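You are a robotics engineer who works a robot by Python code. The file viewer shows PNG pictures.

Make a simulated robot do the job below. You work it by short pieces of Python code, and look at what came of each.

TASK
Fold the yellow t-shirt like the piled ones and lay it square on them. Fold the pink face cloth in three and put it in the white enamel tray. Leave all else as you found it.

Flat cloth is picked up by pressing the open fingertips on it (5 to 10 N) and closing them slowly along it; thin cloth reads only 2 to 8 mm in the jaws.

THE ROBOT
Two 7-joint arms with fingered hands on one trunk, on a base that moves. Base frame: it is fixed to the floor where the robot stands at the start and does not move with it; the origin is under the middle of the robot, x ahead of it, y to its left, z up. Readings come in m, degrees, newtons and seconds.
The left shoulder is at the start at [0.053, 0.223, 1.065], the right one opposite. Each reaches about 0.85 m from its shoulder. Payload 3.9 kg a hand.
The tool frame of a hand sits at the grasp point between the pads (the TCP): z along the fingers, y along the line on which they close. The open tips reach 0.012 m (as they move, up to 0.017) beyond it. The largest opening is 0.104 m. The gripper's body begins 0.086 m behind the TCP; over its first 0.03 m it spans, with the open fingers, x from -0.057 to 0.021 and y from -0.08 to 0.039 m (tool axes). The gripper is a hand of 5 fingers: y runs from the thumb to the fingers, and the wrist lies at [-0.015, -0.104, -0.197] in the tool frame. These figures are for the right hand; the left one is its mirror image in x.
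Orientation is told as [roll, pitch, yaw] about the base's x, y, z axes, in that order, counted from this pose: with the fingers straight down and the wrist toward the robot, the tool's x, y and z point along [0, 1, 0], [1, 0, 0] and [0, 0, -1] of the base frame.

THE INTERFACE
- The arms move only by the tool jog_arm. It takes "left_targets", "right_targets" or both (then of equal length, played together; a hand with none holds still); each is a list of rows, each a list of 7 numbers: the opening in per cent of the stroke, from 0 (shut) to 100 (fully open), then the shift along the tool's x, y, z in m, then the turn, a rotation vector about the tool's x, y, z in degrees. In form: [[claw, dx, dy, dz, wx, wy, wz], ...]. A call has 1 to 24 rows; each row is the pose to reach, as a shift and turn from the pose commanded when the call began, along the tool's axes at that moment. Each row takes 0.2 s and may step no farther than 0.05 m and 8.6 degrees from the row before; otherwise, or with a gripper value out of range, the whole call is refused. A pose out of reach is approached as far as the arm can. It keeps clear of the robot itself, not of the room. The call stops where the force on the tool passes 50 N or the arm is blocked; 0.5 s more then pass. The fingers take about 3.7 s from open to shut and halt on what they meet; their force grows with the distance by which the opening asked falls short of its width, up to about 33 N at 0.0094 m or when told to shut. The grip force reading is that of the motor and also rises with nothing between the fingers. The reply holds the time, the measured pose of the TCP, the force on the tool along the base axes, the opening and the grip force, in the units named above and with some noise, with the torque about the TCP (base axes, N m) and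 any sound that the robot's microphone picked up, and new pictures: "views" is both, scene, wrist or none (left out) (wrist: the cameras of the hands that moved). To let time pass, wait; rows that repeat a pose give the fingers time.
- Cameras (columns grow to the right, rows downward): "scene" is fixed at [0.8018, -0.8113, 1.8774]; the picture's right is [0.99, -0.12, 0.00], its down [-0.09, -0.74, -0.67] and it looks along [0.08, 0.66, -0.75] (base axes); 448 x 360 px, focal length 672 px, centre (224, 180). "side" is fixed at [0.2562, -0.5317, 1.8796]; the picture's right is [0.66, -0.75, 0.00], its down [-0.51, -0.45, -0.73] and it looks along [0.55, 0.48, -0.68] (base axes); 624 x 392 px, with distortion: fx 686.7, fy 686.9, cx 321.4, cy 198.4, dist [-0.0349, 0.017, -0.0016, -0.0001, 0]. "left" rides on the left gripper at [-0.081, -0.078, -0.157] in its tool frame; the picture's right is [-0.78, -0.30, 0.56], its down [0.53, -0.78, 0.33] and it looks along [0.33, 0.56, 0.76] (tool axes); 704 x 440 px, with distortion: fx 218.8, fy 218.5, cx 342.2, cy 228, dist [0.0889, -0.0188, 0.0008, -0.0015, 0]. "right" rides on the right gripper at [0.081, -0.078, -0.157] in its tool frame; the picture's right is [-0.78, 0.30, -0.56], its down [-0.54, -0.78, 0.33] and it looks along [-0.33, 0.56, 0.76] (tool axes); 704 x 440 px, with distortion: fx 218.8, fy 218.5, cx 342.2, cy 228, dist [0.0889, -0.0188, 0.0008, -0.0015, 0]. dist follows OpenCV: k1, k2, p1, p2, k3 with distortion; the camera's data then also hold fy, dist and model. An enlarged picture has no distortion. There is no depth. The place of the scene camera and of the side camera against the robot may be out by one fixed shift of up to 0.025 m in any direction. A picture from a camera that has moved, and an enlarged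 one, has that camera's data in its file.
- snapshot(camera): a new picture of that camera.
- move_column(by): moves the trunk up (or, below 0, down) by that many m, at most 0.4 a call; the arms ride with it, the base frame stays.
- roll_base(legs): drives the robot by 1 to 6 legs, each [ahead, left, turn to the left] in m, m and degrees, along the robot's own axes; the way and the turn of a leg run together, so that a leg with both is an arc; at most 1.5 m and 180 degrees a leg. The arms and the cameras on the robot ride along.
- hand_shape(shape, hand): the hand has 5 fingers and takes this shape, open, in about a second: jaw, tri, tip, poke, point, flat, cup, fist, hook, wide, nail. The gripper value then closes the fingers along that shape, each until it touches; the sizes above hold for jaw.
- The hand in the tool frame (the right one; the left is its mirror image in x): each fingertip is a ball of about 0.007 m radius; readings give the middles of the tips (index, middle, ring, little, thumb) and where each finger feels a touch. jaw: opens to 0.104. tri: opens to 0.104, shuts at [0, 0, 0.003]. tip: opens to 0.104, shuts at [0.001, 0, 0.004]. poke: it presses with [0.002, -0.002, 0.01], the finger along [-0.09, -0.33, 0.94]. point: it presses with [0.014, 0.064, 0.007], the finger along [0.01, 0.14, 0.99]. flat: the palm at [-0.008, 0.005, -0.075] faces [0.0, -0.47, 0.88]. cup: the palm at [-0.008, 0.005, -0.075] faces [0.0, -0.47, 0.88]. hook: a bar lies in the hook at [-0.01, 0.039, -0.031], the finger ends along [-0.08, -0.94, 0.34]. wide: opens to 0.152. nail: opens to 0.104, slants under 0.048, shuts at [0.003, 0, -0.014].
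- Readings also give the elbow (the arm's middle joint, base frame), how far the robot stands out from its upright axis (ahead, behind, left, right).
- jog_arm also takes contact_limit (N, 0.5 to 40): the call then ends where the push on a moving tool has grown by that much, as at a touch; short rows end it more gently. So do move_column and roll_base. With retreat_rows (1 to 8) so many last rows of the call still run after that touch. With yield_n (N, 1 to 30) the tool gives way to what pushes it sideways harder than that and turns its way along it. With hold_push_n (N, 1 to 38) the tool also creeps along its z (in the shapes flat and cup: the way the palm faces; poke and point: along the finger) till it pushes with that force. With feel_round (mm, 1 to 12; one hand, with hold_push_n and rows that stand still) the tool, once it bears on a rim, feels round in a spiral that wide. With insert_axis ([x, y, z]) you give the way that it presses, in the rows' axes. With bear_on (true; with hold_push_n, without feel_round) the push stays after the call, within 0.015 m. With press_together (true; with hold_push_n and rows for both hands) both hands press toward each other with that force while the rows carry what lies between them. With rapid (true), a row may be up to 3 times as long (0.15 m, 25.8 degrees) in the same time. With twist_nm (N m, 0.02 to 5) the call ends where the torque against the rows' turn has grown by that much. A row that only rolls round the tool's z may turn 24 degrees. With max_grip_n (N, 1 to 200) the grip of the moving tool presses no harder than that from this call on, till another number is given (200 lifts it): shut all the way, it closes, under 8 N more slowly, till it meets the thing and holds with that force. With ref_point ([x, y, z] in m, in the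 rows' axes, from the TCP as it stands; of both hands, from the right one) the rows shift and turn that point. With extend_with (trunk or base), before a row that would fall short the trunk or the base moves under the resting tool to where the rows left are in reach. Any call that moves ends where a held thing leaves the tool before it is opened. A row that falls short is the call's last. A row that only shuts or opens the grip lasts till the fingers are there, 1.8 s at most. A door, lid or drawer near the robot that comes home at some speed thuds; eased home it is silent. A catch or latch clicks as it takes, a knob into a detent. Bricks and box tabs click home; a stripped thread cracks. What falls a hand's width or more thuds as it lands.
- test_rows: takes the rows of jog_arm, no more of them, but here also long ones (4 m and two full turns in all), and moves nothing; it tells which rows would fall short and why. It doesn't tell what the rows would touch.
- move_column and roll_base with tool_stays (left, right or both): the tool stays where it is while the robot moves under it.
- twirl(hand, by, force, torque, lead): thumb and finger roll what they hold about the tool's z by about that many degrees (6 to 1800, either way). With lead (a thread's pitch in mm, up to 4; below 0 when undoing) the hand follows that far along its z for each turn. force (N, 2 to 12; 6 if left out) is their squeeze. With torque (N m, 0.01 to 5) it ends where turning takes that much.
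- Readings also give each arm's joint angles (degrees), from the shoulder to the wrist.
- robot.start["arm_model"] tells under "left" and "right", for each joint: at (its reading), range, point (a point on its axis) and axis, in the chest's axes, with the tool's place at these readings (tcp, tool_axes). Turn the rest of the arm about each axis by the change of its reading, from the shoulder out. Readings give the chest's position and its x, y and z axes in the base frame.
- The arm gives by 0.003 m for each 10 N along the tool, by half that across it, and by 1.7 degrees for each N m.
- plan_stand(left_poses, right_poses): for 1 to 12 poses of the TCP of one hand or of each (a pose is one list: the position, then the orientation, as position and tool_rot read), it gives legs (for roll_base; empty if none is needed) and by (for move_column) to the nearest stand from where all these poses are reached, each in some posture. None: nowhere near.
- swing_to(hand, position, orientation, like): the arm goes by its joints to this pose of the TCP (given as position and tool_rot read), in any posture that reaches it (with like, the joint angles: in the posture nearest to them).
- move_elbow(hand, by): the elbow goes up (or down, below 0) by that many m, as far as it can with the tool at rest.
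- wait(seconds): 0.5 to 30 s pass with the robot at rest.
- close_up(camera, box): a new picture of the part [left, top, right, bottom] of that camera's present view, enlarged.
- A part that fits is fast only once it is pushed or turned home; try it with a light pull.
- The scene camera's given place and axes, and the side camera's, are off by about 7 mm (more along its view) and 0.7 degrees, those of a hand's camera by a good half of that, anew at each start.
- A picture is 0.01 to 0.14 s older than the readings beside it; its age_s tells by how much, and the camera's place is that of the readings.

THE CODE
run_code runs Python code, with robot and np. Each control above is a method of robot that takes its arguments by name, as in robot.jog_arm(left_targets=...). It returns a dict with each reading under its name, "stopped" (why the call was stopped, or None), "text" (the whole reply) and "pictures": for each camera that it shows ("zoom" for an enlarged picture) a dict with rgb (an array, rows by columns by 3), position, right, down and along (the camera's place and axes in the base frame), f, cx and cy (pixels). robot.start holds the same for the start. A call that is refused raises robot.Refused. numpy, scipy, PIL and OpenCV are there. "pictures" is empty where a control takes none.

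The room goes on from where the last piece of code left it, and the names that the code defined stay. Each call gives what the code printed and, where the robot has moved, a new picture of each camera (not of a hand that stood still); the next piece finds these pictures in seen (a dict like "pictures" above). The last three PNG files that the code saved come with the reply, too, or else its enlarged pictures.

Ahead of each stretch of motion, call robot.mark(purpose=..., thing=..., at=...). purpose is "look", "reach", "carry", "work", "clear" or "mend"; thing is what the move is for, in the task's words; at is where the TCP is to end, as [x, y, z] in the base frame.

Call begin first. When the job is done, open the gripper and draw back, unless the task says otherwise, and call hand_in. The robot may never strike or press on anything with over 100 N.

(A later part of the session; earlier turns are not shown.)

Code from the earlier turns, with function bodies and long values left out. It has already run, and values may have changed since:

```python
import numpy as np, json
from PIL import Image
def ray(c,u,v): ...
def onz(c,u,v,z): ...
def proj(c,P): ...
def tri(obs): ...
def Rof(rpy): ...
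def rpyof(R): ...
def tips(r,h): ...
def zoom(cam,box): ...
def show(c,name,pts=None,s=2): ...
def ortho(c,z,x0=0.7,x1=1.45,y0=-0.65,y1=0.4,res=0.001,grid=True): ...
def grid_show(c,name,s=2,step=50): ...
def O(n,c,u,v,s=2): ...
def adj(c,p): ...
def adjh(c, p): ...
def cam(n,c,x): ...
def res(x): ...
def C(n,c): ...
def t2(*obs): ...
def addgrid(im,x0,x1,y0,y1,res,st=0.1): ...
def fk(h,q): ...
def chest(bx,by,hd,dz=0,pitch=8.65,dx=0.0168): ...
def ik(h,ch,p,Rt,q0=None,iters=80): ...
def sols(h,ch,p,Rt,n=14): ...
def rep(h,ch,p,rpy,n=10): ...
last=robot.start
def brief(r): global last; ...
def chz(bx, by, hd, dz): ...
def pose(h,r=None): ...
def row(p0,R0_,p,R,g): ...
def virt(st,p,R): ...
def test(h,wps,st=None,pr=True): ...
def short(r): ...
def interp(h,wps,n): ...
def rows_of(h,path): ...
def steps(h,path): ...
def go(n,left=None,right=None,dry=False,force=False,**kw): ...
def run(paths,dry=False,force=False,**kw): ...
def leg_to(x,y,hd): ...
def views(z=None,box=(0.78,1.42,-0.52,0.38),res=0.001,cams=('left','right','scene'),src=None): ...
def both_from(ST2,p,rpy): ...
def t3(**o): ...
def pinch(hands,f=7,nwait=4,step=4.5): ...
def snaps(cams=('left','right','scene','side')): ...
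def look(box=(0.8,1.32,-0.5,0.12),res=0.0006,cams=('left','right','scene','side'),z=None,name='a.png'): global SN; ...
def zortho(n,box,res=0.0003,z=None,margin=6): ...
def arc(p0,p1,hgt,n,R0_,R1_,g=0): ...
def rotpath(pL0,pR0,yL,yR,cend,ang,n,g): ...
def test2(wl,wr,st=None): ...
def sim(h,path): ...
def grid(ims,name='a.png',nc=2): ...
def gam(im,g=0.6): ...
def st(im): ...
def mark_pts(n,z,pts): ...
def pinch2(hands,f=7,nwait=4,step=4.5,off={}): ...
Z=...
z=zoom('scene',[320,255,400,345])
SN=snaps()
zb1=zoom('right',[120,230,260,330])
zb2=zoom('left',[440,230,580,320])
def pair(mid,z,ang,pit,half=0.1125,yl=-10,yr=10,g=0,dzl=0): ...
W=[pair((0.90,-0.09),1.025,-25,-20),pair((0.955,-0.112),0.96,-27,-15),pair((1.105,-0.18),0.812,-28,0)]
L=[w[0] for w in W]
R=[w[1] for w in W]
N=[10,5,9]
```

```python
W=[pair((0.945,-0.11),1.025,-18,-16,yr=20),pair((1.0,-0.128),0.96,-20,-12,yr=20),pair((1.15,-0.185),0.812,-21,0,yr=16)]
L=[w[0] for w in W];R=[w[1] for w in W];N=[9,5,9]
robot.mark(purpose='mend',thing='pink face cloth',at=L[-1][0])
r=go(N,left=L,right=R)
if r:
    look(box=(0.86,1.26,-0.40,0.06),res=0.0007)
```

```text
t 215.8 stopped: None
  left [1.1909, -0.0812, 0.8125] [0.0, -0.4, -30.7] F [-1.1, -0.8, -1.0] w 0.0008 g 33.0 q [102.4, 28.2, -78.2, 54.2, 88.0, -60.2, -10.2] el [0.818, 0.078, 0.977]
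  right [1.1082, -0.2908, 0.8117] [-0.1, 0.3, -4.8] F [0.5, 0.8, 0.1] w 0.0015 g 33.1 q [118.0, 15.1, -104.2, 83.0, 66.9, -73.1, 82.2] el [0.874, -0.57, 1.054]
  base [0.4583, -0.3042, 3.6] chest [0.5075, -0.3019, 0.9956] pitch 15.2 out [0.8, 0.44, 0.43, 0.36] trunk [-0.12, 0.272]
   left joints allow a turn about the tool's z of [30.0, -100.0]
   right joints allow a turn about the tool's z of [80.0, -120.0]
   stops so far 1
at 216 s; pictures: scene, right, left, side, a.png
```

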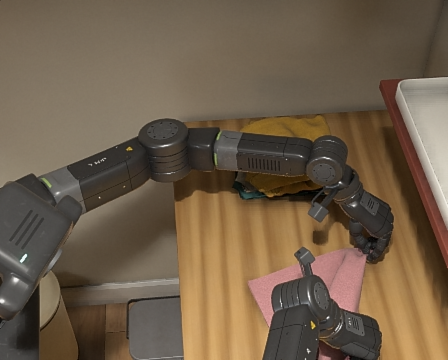

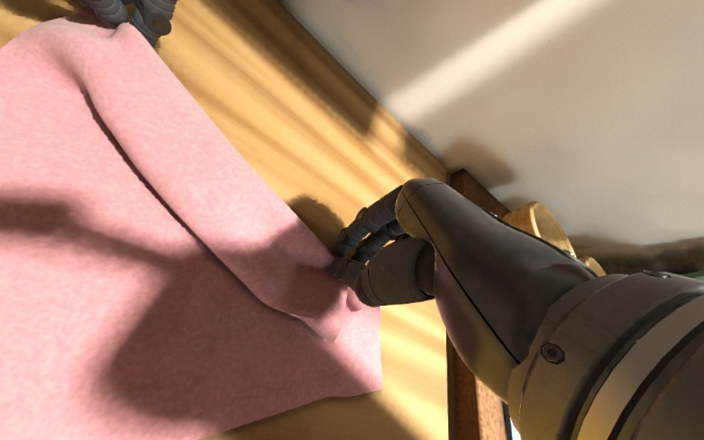

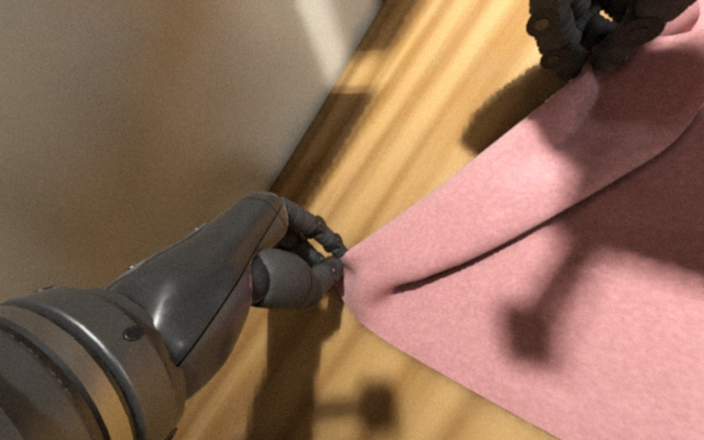

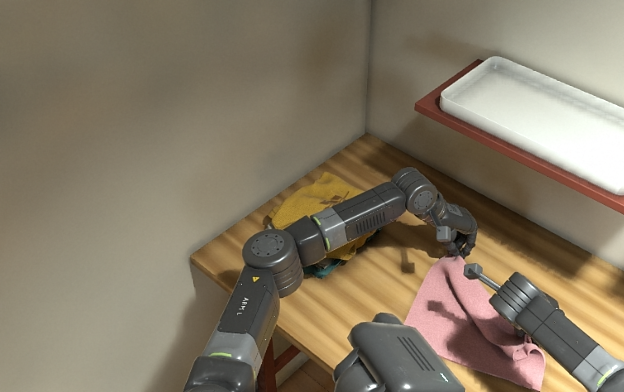

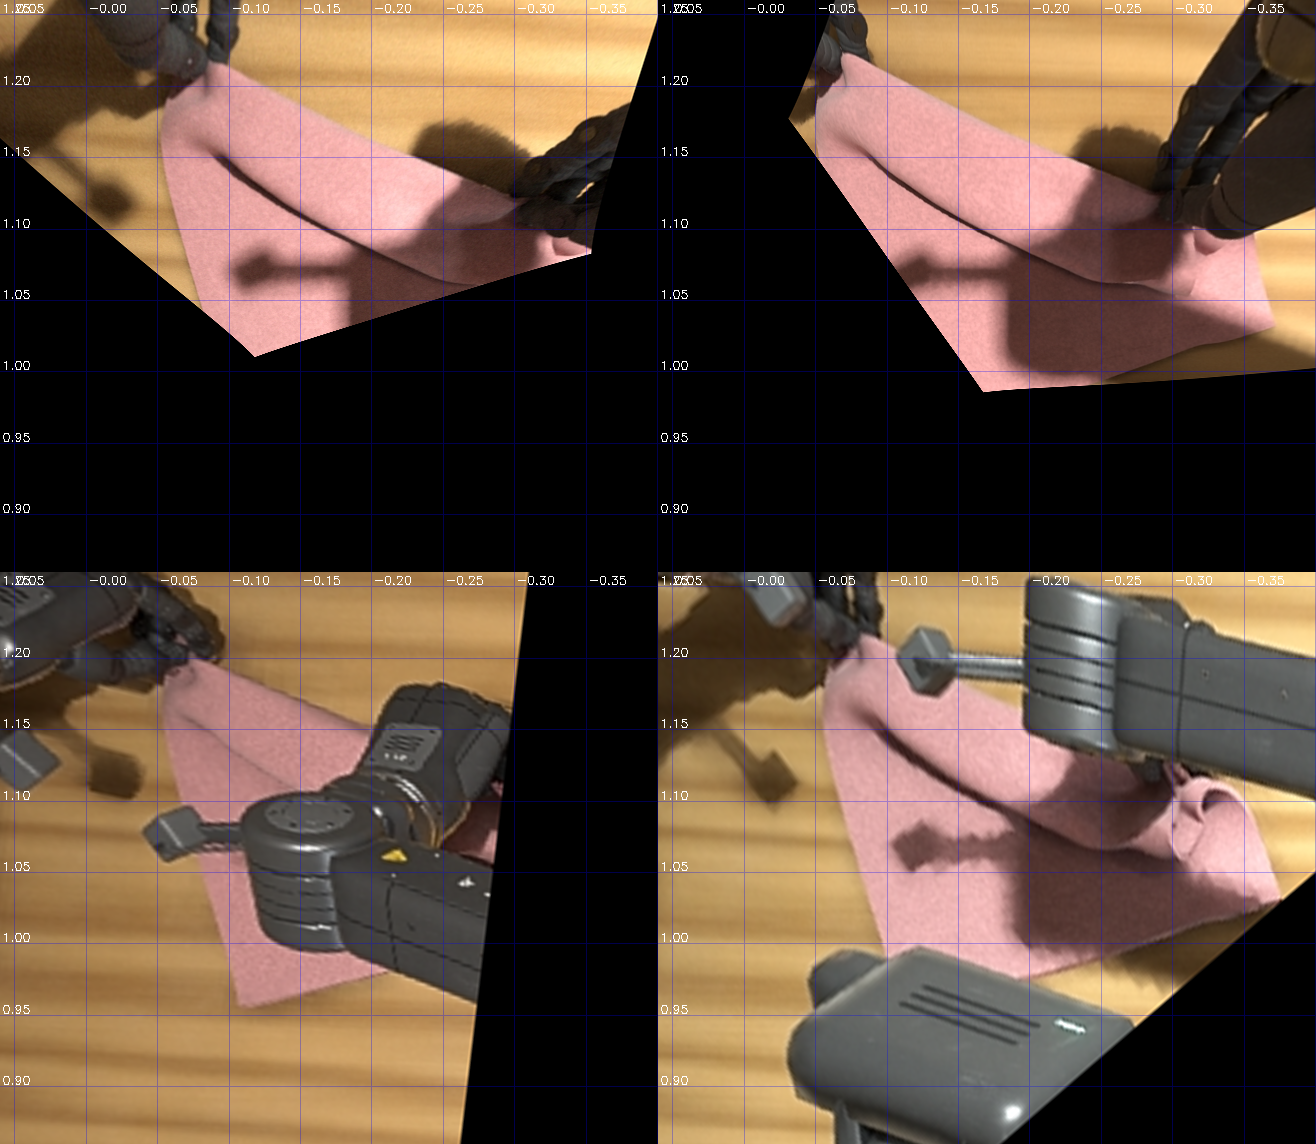

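```python
Bc=np.array([0.957,-0.107]);Cc=np.array([1.032,-0.371]);e=(Cc-Bc)/np.linalg.norm(Cc-Bc);n_=np.array([-e[1],e[0]])
pl=Bc+0.023*e+0.017*n_;pr=Cc-0.023*e+0.017*n_;print(pl,pr,n_)
robot.mark(purpose='reach',thing='pink face cloth',at=[*pl,0.80])
L=[([1.20,-0.085,0.813],[0,0,-30],22),([1.205,-0.088,0.835],[0,0,-29],32),([1.10,-0.105,0.865],[0,0,-12],32),([pl[0],pl[1],0.835],[0,0,6],32)]
R=[([1.119,-0.292,0.813],[0,0,-5],22),([1.125,-0.293,0.838],[0,0,-4],32),([1.09,-0.32,0.865],[0,0,10],32),([pr[0],pr[1],0.835],[0,0,26],32)]
N=[5,3,4,6]
r=go(N,left=L,right=R)
if r:
    box=(0.92,1.24,-0.40,-0.02)
    ims=[zortho(n,box,0.0006,z=0.783) for n in ('left','right','scene','side')]
    grid(ims)
```

```text
[ 0.97963827 -0.1244788 ] [ 1.04206753 -0.34422978] [0.96193536 0.27327709]
t 220.3 stopped: None
  left [0.9795, -0.124, 0.8357] [-0.1, 0.0, 5.8] F [-0.5, 0.0, -0.7] w 0.033 g 0.0 q [110.4, 46.2, -87.0, 120.4, 60.7, -85.3, 77.1] el [0.754, 0.159, 1.011]
  right [1.042, -0.344, 0.8344] [-0.1, -0.1, 26.0] F [0.1, 0.2, 0.3] w 0.0328 g 0.1 q [119.3, 36.0, -100.0, 105.1, 71.4, -61.0, 53.9] el [0.835, -0.683, 1.052]
  base [0.4583, -0.3042, 3.6] chest [0.5066, -0.3025, 0.9963] pitch 15.1 out [0.64, 0.44, 0.51, 0.47] trunk [-0.12, 0.272]
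   left joints allow a turn about the tool's z of [220.0, -130.0]
   right joints allow a turn about the tool's z of [160.0, -140.0]
   stops so far 1
cell 634 534
at 220 s; pictures: scene, right, left, side, a.png
```

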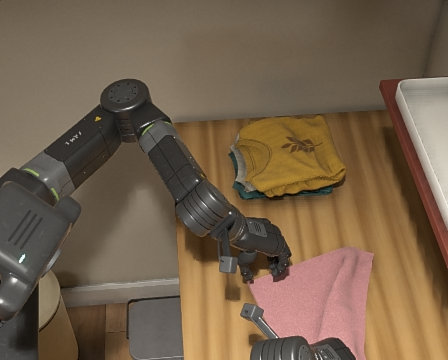

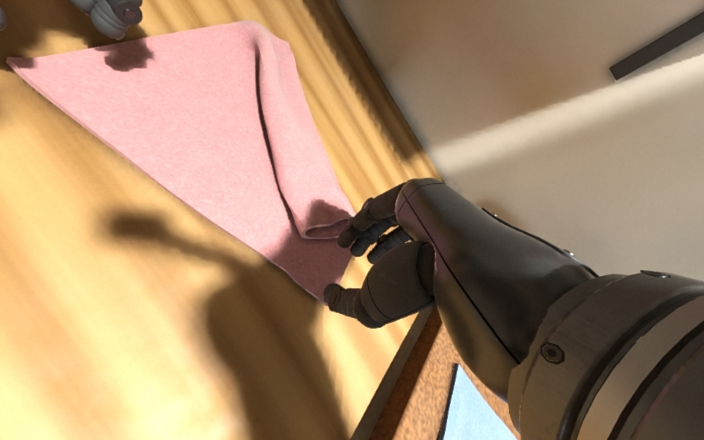

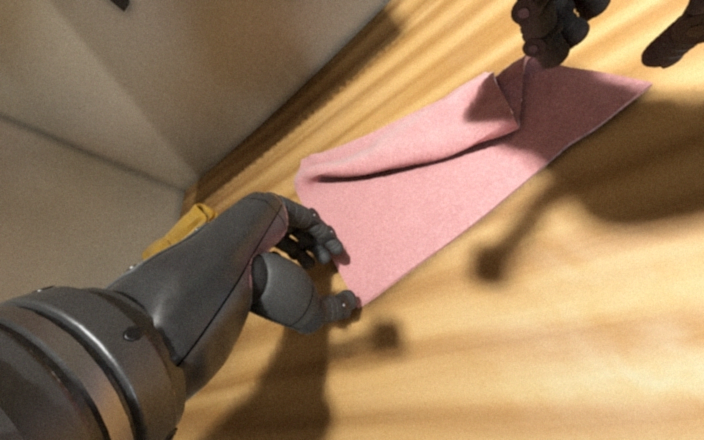

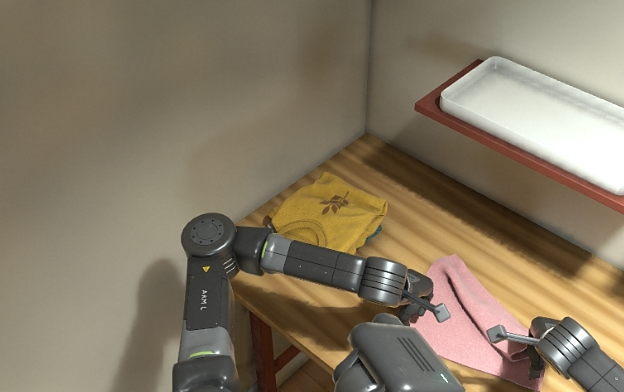

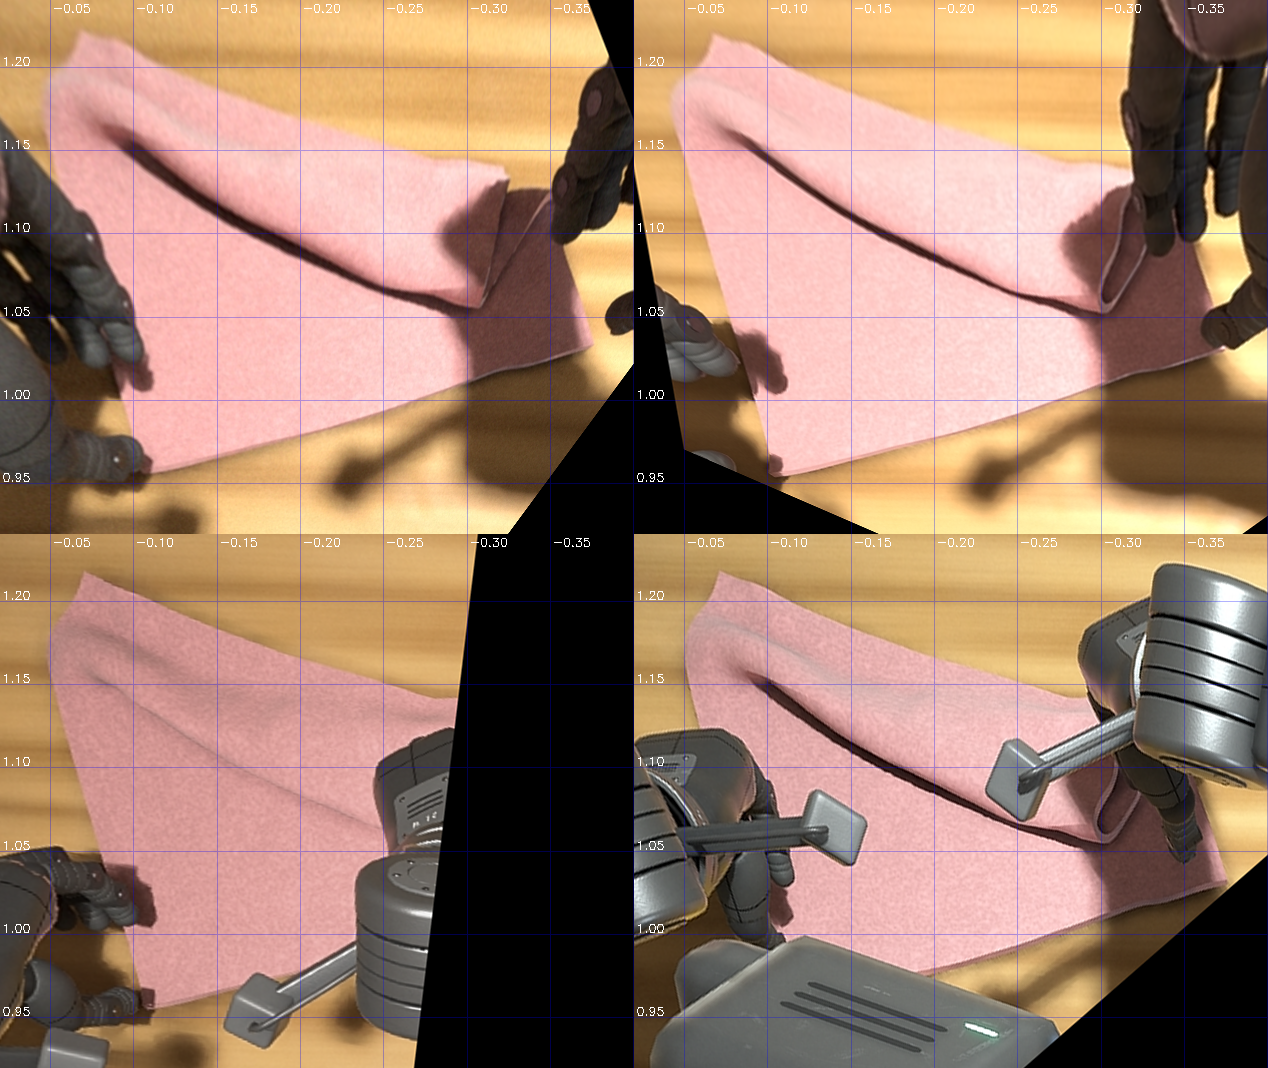

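```python
r=go([3],left=[([0.978,-0.124,0.80],[0,-2,6],32)],right=[([1.042,-0.347,0.80],[0,-2,25],32)])
if r:
    r=pinch2(['left','right'],f=6.5,nwait=4)
    a1=zoom('left',[290,215,410,320]);d1=zoom('right',[280,210,400,320]);e1=zoom('left',[480,0,704,140]);e2=zoom('right',[0,0,200,125])
    grid([gam(z['rgb'],0.8) for z in (a1,d1,e2,e1)])
```

```text
t 222.0 stopped: None
  left [0.9787, -0.1231, 0.7996] [0.4, -1.7, 5.9] F [0.2, -0.2, -0.3] w 0.033 g 0.0 q [107.4, 46.7, -90.8, 122.5, 53.6, -82.8, 80.6] el [0.754, 0.161, 0.996]
  right [1.0419, -0.3459, 0.8005] [0.0, -1.9, 24.9] F [0.0, 0.1, -0.1] w 0.0328 g 0.0 q [116.8, 36.8, -103.0, 107.5, 63.9, -57.8, 59.8] el [0.836, -0.687, 1.037]
  base [0.4583, -0.3043, 3.6] chest [0.507, -0.3024, 0.9953] pitch 15.2 out [0.64, 0.44, 0.51, 0.47] trunk [-0.12, 0.272]
   left joints allow a turn about the tool's z of [230.0, -120.0]
   right joints allow a turn about the tool's z of [160.0, -190.0]
   stops so far 1
t 225.5 stopped: None
  left [0.9803, -0.1239, 0.7937] [0.2, -2.3, 5.8] F [0.4, -0.2, 7.8] w 0.008 g 33.2 q [106.4, 46.6, -91.1, 122.4, 51.9, -82.1, 80.9] el [0.754, 0.161, 0.991]
  right [1.0424, -0.3444, 0.7925] [0.2, -2.4, 25.1] F [-0.5, 2.2, 6.3] w 0.0069 g 33.2 q [115.5, 36.7, -103.1, 107.3, 62.1, -57.0, 60.4] el [0.838, -0.686, 1.031]
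  base [0.4583, -0.3043, 3.6] chest [0.5057, -0.3028, 0.9954] pitch 15.1 out [0.63, 0.44, 0.51, 0.47] trunk [-0.12, 0.272]
   left_mean force [0.67, 0.3, 5.48]
   right_mean force [0.41, 0.74, 4.88]
   left joints allow a turn about the tool's z of [230.0, -100.0]
   right joints allow a turn about the tool's z of [160.0, -190.0]
   stops so far 1
left [[-0.0038, 0.0128, 0.0038], [0.0115, 0.0133, 0.0043], [0.0268, 0.0075, -0.0001], [0.0434, 0.0087, -0.0112], [-0.0021, -0.0016, -0.0006]]
right [[0.0049, 0.0137, 0.0048], [-0.0122, 0.0094, 0.0034], [-0.0282, 0.0058, -0.0003], [-0.0425, 0.0092, -0.0118], [0.0003, -0.0018, -0.0012]]
cell 704 442
at 227 s; pictures: scene, right, left, side, a.png
```

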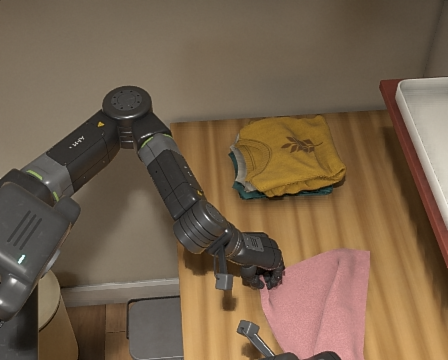

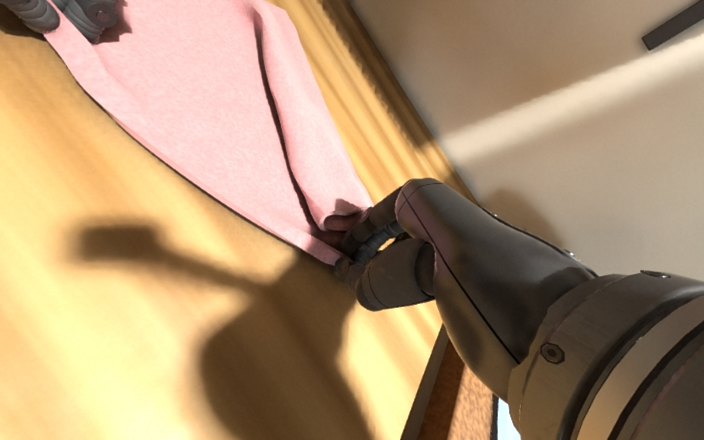

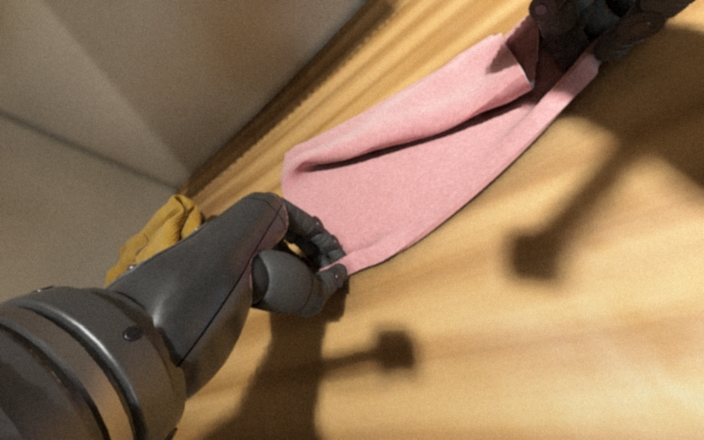

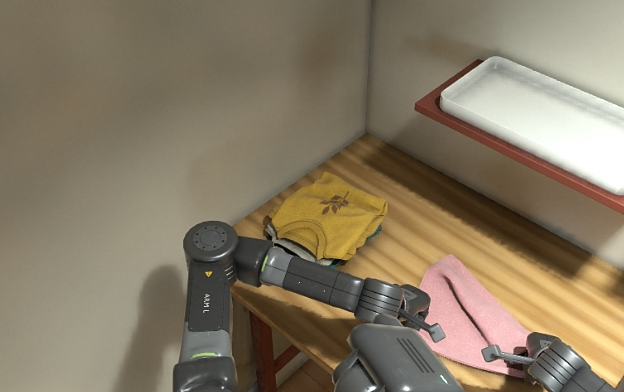

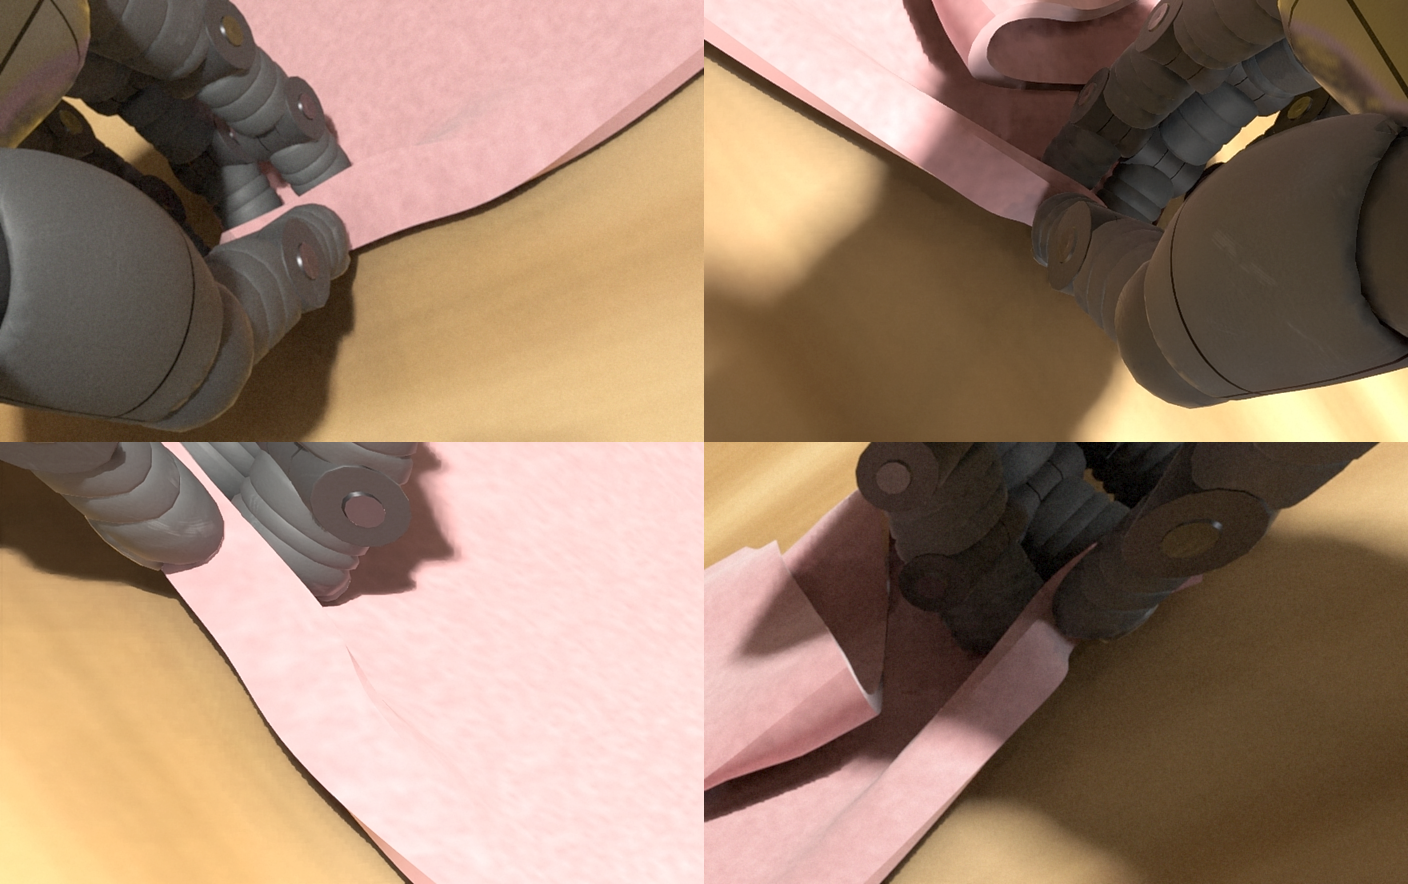

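```python
hf=0.1148
W=[pair((1.015,-0.232),0.83,14,-2,hf),pair((1.06,-0.20),0.96,6,-10,hf),pair((1.10,-0.175),1.07,0,-20,hf)]
L=[w[0] for w in W];R=[w[1] for w in W];N=[3,6,8]
robot.mark(purpose='work',thing='pink face cloth',at=L[-1][0])
r=go(N,left=L,right=R)
```

```text
t 231.3 stopped: None
  left [1.1008, -0.0583, 1.0649] [-0.3, -19.4, -9.3] F [-0.8, 1.0, -1.2] w 0.004 g 32.6 q [125.0, 46.3, -75.8, 89.9, 73.9, -70.3, 33.9] el [0.739, 0.159, 1.072]
  right [1.1012, -0.2903, 1.0647] [-0.2, -19.5, 10.2] F [0.4, 0.4, 0.3] w 0.0055 g 33.1 q [137.7, 21.5, -92.8, 86.9, 70.1, -72.7, 64.0] el [0.826, -0.608, 1.153]
  base [0.4583, -0.3042, 3.6] chest [0.5074, -0.3018, 0.9949] pitch 15.2 out [0.7, 0.44, 0.52, 0.39] trunk [-0.12, 0.272]
   left joints allow a turn about the tool's z of [100.0, -130.0]
   right joints allow a turn about the tool's z of [90.0, -110.0]
   stops so far 1
at 232 s; pictures: scene, right, left, side
```

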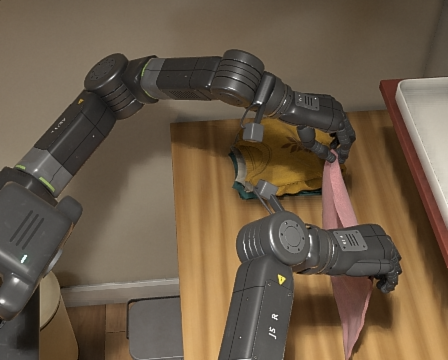

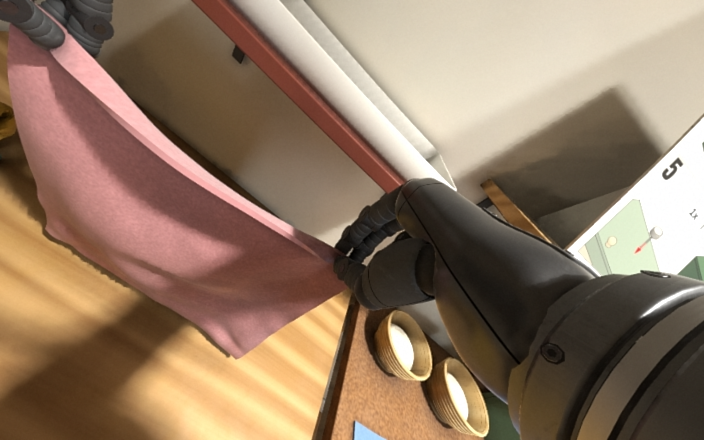

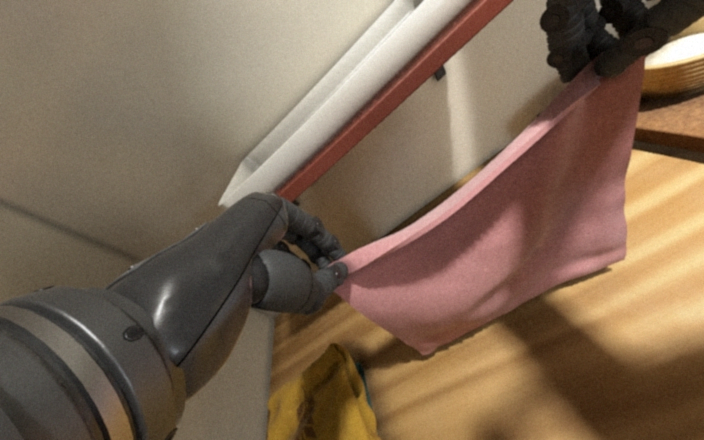

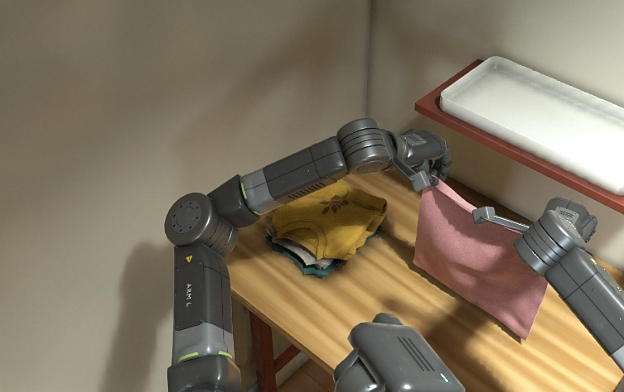

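```python
Z={'left':zoom('left',[380,215,660,375]),'right':zoom('right',[20,190,290,375]),'side':zoom('side',[395,230,565,350]),'scene':zoom('scene',[300,150,400,360])}
grid([gam(Z[k]['rgb'],0.8) for k in ('left','right','side','scene')])
a1=zoom('left',[300,215,440,330]);d1=zoom('right',[250,210,390,320])
grid([gam(z['rgb'],0.8) for z in (a1,d1)],'b.png')
```

```text
cell 704 442
cell 704 442
at 240 s; pictures: a.png, b.png
```

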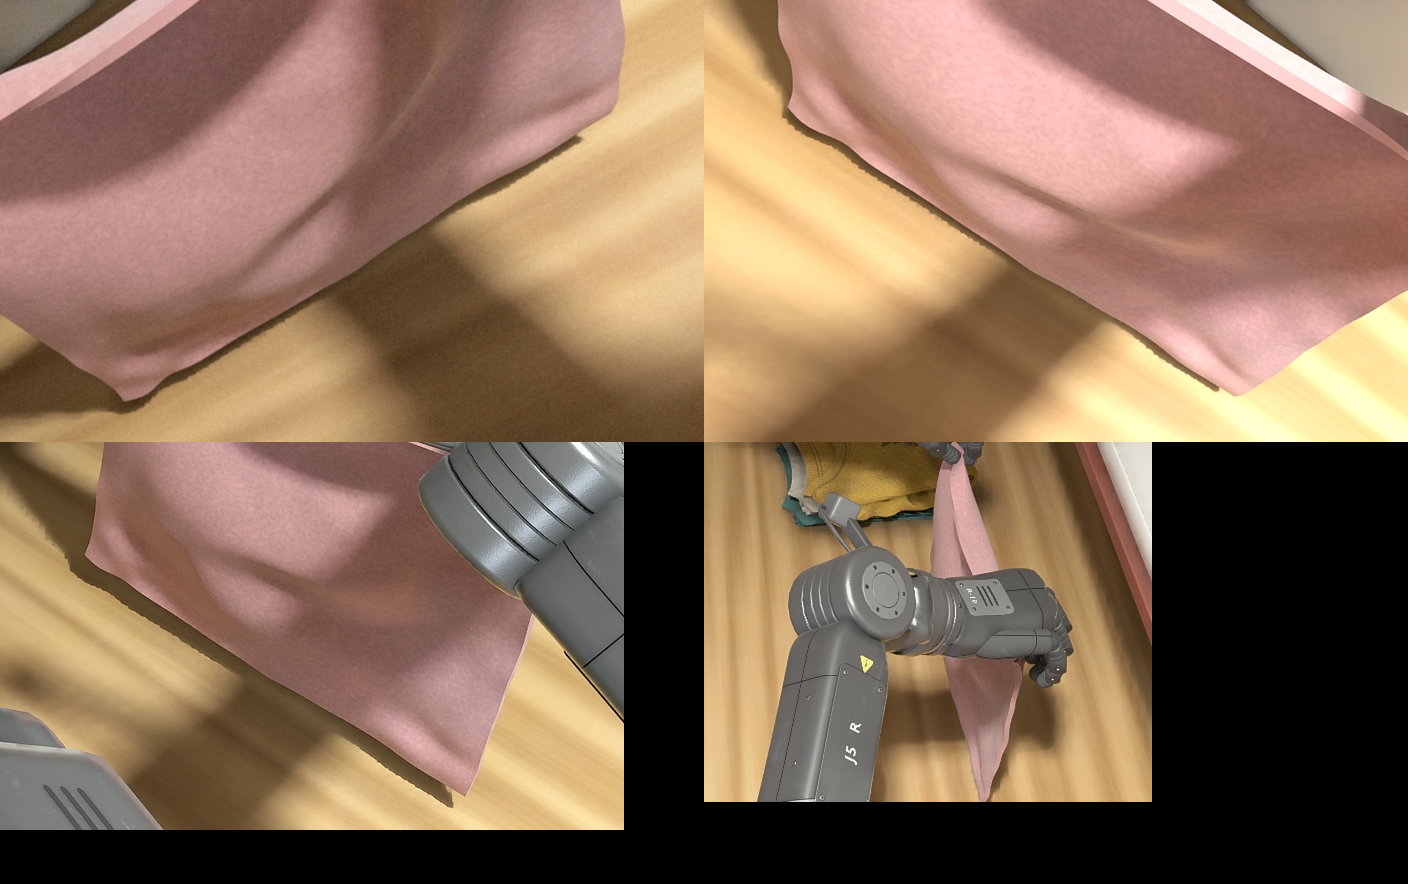

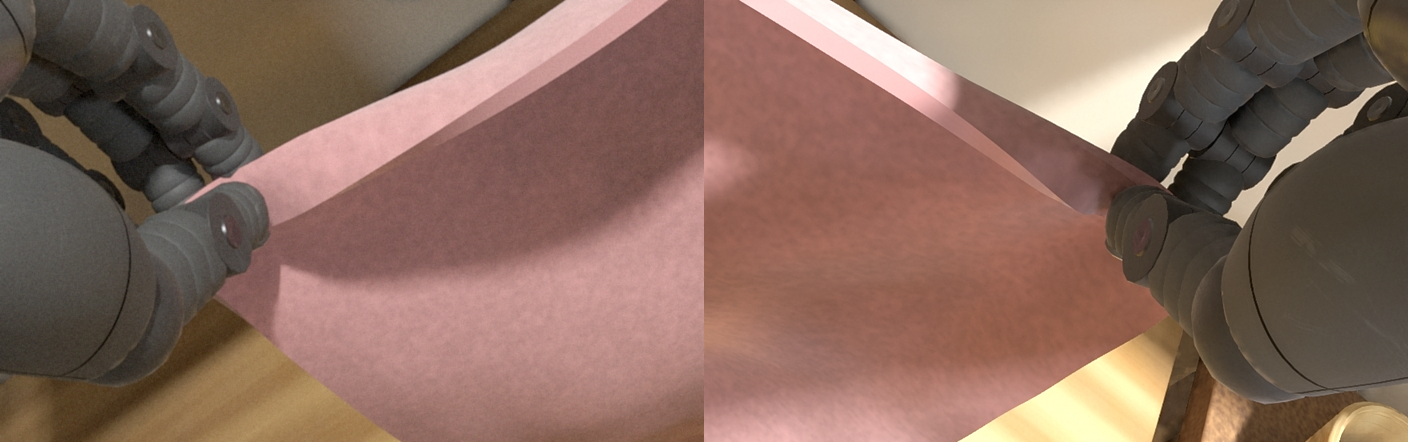

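```python
print('A',t2(('left',Z['left'],123,402,1),('right',Z['right'],84,108,1),('side',Z['side'],85,112,1)))
print('D',t2(('left',Z['left'],613,112,1),('right',Z['right'],533,396,1),('side',Z['side'],466,354,1)))
print(pose('left')[0],pose('right')[0])
```

```text
A (array([ 1.1063, -0.0268,  0.8083]), [0.0015, 0.0011, 0.0016])
D (array([ 1.1044, -0.3061,  0.8024]), [0.0003, 0.0008, 0.0005])
[ 1.1008 -0.0583  1.0649] [ 1.1012 -0.2903  1.0647]
at 240 s; pictures: none, as the robot has not moved
```

```python
hf=0.1155
W=[pair((1.083,-0.175),1.035,0,-19,hf),pair((0.888,-0.175),0.85,0,-6,hf),pair((0.925,-0.175),0.856,0,-8,hf),pair((0.968,-0.175),0.815,0,-8,hf)]
L=[w[0] for w in W];R=[w[1] for w in W];N=[3,11,4,5]
for h,w in (('left',L),('right',R)):
    s=sim(h,interp(h,w,N));print(h,np.round(s[13][1]),np.round(s[13][2][3],2))
robot.mark(purpose='work',thing='pink face cloth',at=L[-1][0])
r=go(N,left=L,right=R)
if r:
    box=(0.87,1.15,-0.36,0.02)
    ims=[zortho(n,box,0.0006,z=0.783) for n in ('left','right','scene','side')]
    grid(ims)
```

```text
left [111.  74. -83. 141.  65. -72.  58.] [0.62 0.24 1.  ]
right [128.  22. -99. 133.  64. -86. 107.] [ 0.85 -0.61  1.11]
t 246.6 stopped: None
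  left [0.9685, -0.0583, 0.8144] [0.1, -8.0, -10.2] F [-0.2, 0.4, -0.5] w 0.004 g 32.8 q [103.6, 66.2, -86.3, 127.2, 55.3, -63.2, 55.3] el [0.661, 0.222, 0.984]
  right [0.9686, -0.2897, 0.8154] [-0.1, -8.2, 9.7] F [0.0, 0.1, -0.1] w 0.0055 g 33.1 q [121.6, 24.1, -105.0, 121.3, 52.7, -78.4, 98.9] el [0.858, -0.621, 1.07]
  base [0.4583, -0.3043, 3.6] chest [0.5059, -0.3017, 0.9962] pitch 15.1 out [0.57, 0.44, 0.58, 0.4] trunk [-0.12, 0.272]
   left joints allow a turn about the tool's z of [210.0, -120.0]
   right joints allow a turn about the tool's z of [90.0, -240.0]
   stops so far 1
cell 634 467
at 252 s; pictures: scene, right, left, side, a.png
```

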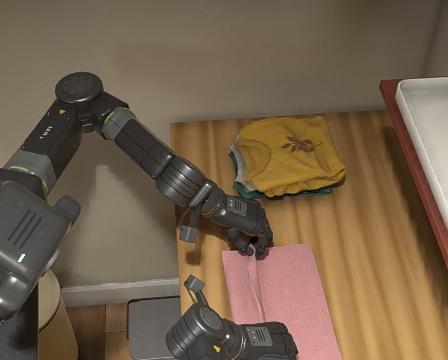

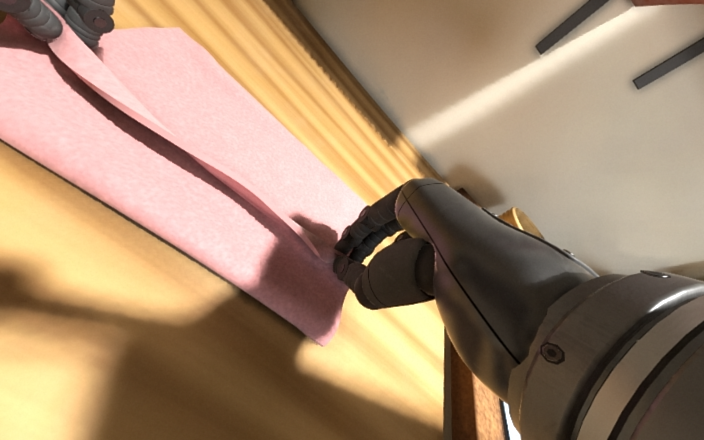

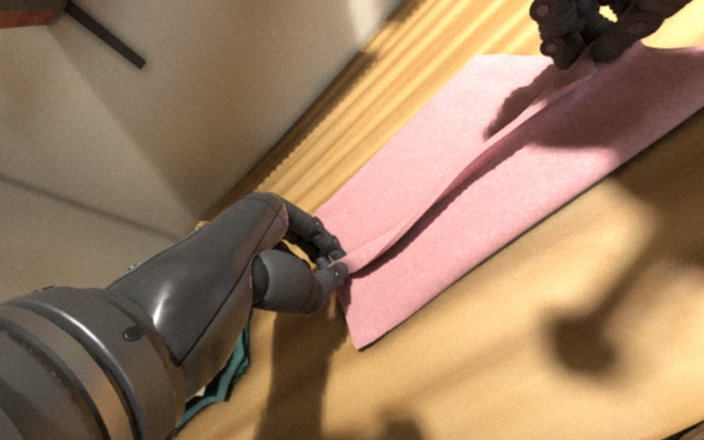

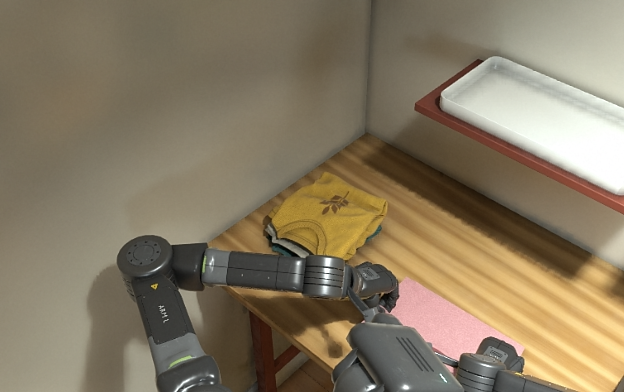

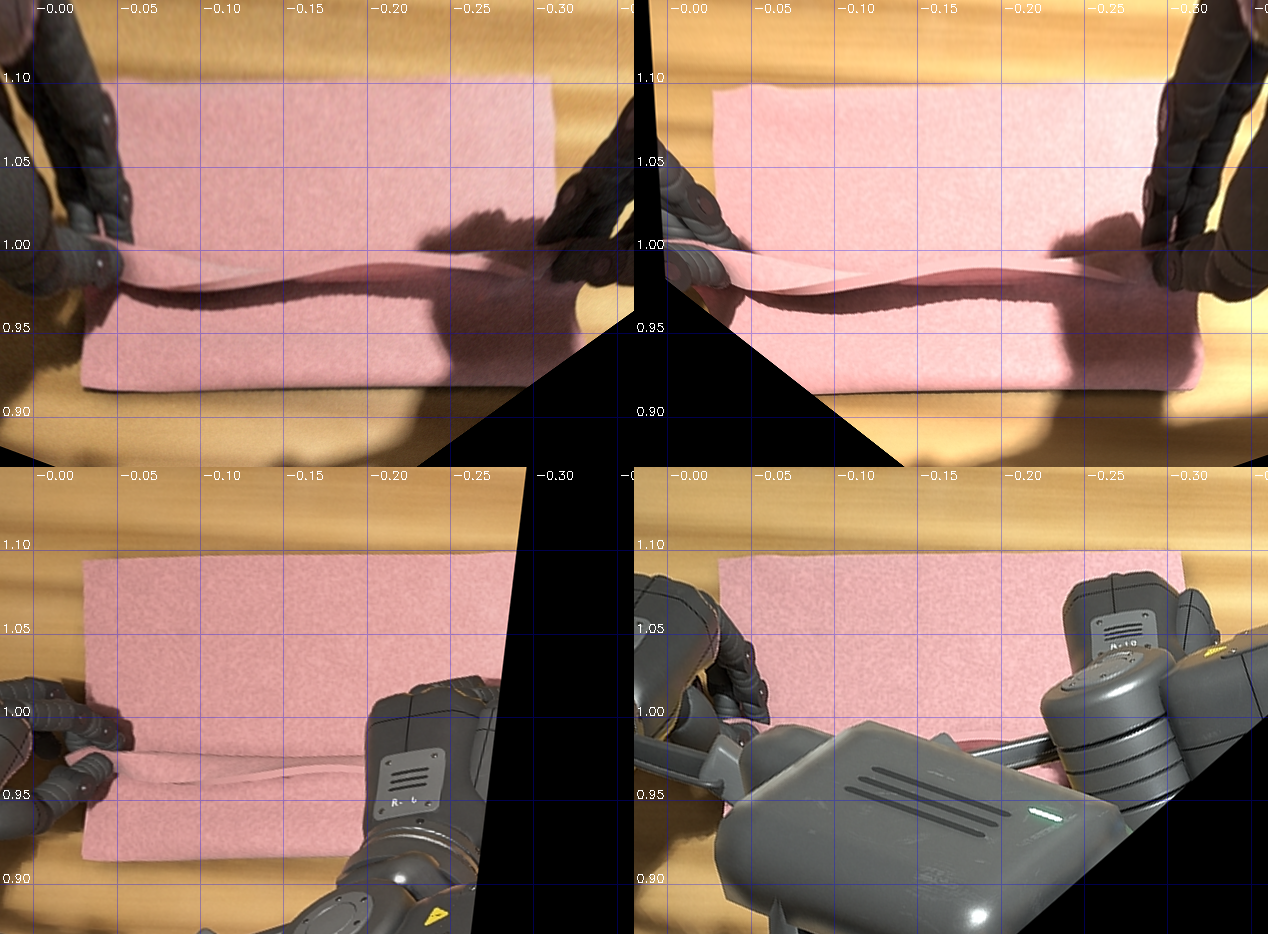

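```python
W=[pair((0.971,-0.174),0.807,0,-6,hf,g=8),pair((0.978,-0.174),0.807,0,-6,hf,g=36)]
L=[w[0] for w in W];R=[w[1] for w in W];N=[2,6]
robot.mark(purpose='clear',thing='pink face cloth',at=L[-1][0])
r=go(N,left=L,right=R)
a1=zoom('left',[300,170,520,350]);d1=zoom('right',[170,150,390,330])
grid([gam(z['rgb'],0.8) for z in (a1,d1)],'b.png')
```

```text
t 255.1 stopped: None
  left [0.9785, -0.0586, 0.8073] [-0.2, -6.3, -10.2] F [-0.1, 0.0, -0.3] w 0.0351 g 0.0 q [103.4, 64.3, -86.3, 124.1, 57.1, -63.3, 53.6] el [0.671, 0.218, 0.982]
  right [0.978, -0.2897, 0.8067] [-0.2, -6.1, 10.2] F [0.0, 0.2, -0.2] w 0.037 g 0.0 q [121.4, 24.1, -105.6, 118.4, 54.6, -75.8, 96.0] el [0.859, -0.621, 1.066]
  base [0.4583, -0.3043, 3.6] chest [0.5068, -0.3017, 0.9947] pitch 15.2 out [0.6, 0.44, 0.58, 0.4] trunk [-0.12, 0.272]
   left joints allow a turn about the tool's z of [210.0, -120.0]
   right joints allow a turn about the tool's z of [100.0, -230.0]
   stops so far 1
cell 704 442
at 255 s; pictures: scene, right, left, side, b.png
```

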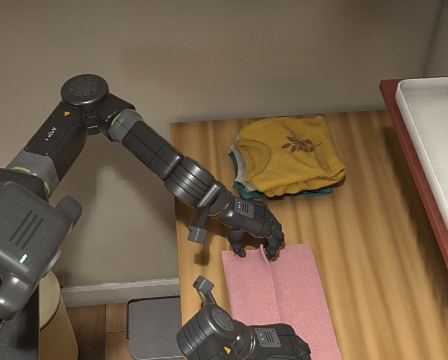

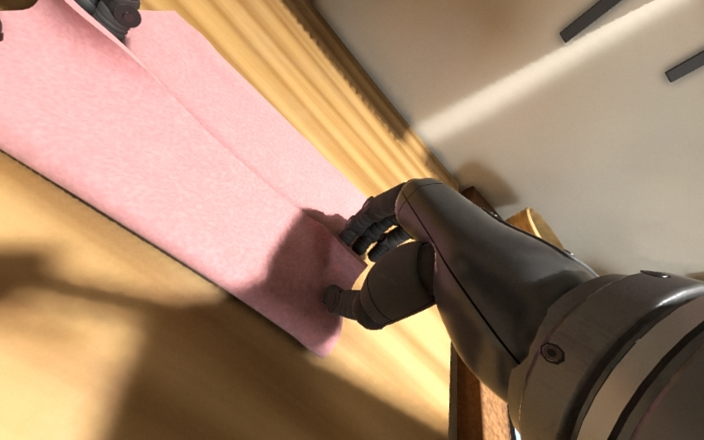

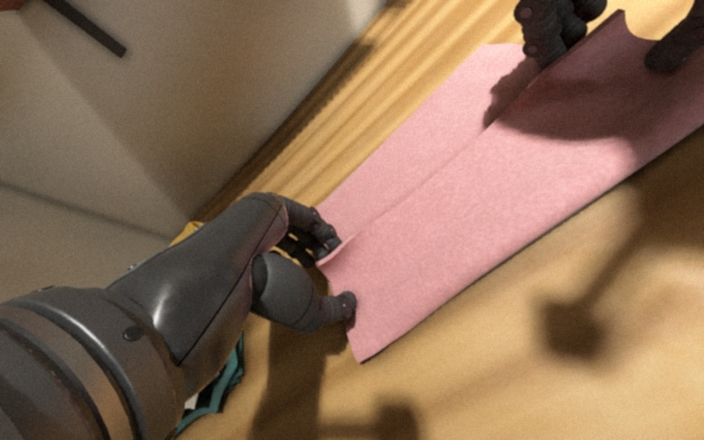

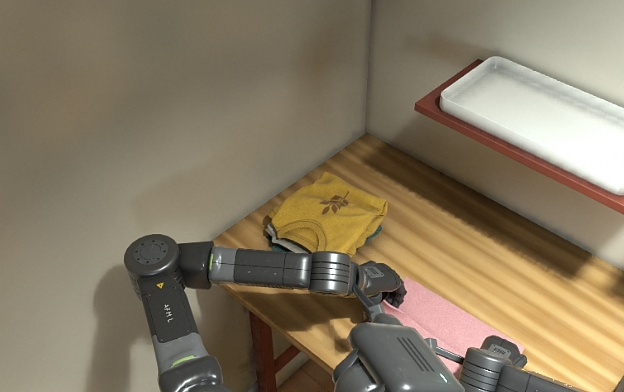

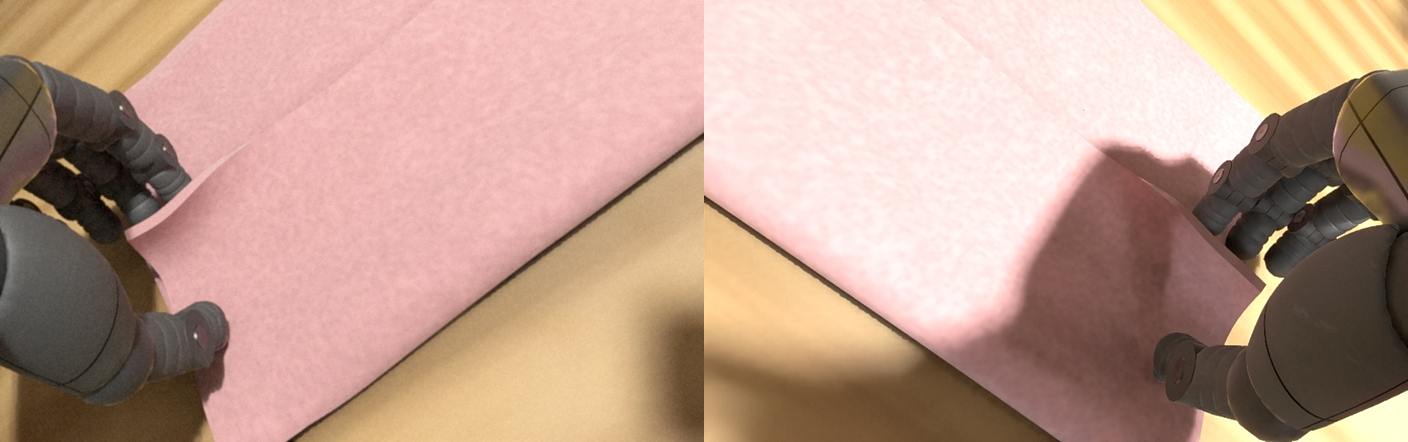

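```python
robot.mark(purpose='reach',thing='pink face cloth',at=[1.079,-0.053,0.80])
L=[([0.995,-0.058,0.814],[0,-5,-10],36),([1.03,-0.056,0.838],[0,-2,-10],34),([1.079,-0.053,0.822],[0,1,-9],32)]
R=[([0.995,-0.2895,0.814],[0,-5,10],36),([1.033,-0.289,0.838],[0,-2,10],34),([1.084,-0.288,0.822],[0,1,11],32)]
r=go([3,3,4],left=L,right=R)
if r:
    box=(0.87,1.15,-0.36,0.02)
    ims=[zortho(n,box,0.0006,z=0.784) for n in ('left','right','scene','side')]
    grid(ims)
```

```text
t 257.6 stopped: None
  left [1.0783, -0.0528, 0.8217] [0.0, 1.3, -9.1] F [-0.1, 0.1, 0.0] w 0.0334 g 0.0 q [107.3, 48.7, -86.1, 95.4, 70.7, -66.1, 37.8] el [0.746, 0.169, 0.995]
  right [1.0844, -0.2887, 0.8215] [0.4, 1.1, 10.9] F [-0.1, 0.3, -0.3] w 0.0349 g 0.1 q [119.2, 20.8, -102.5, 90.2, 69.6, -66.3, 69.3] el [0.867, -0.602, 1.057]
  base [0.4583, -0.3043, 3.6] chest [0.5079, -0.3017, 0.9943] pitch 15.3 out [0.7, 0.44, 0.53, 0.39] trunk [-0.12, 0.272]
   left joints allow a turn about the tool's z of [110.0, -140.0]
   right joints allow a turn about the tool's z of [100.0, -110.0]
   stops so far 1
cell 634 467
at 258 s; pictures: scene, right, left, side, a.png
```

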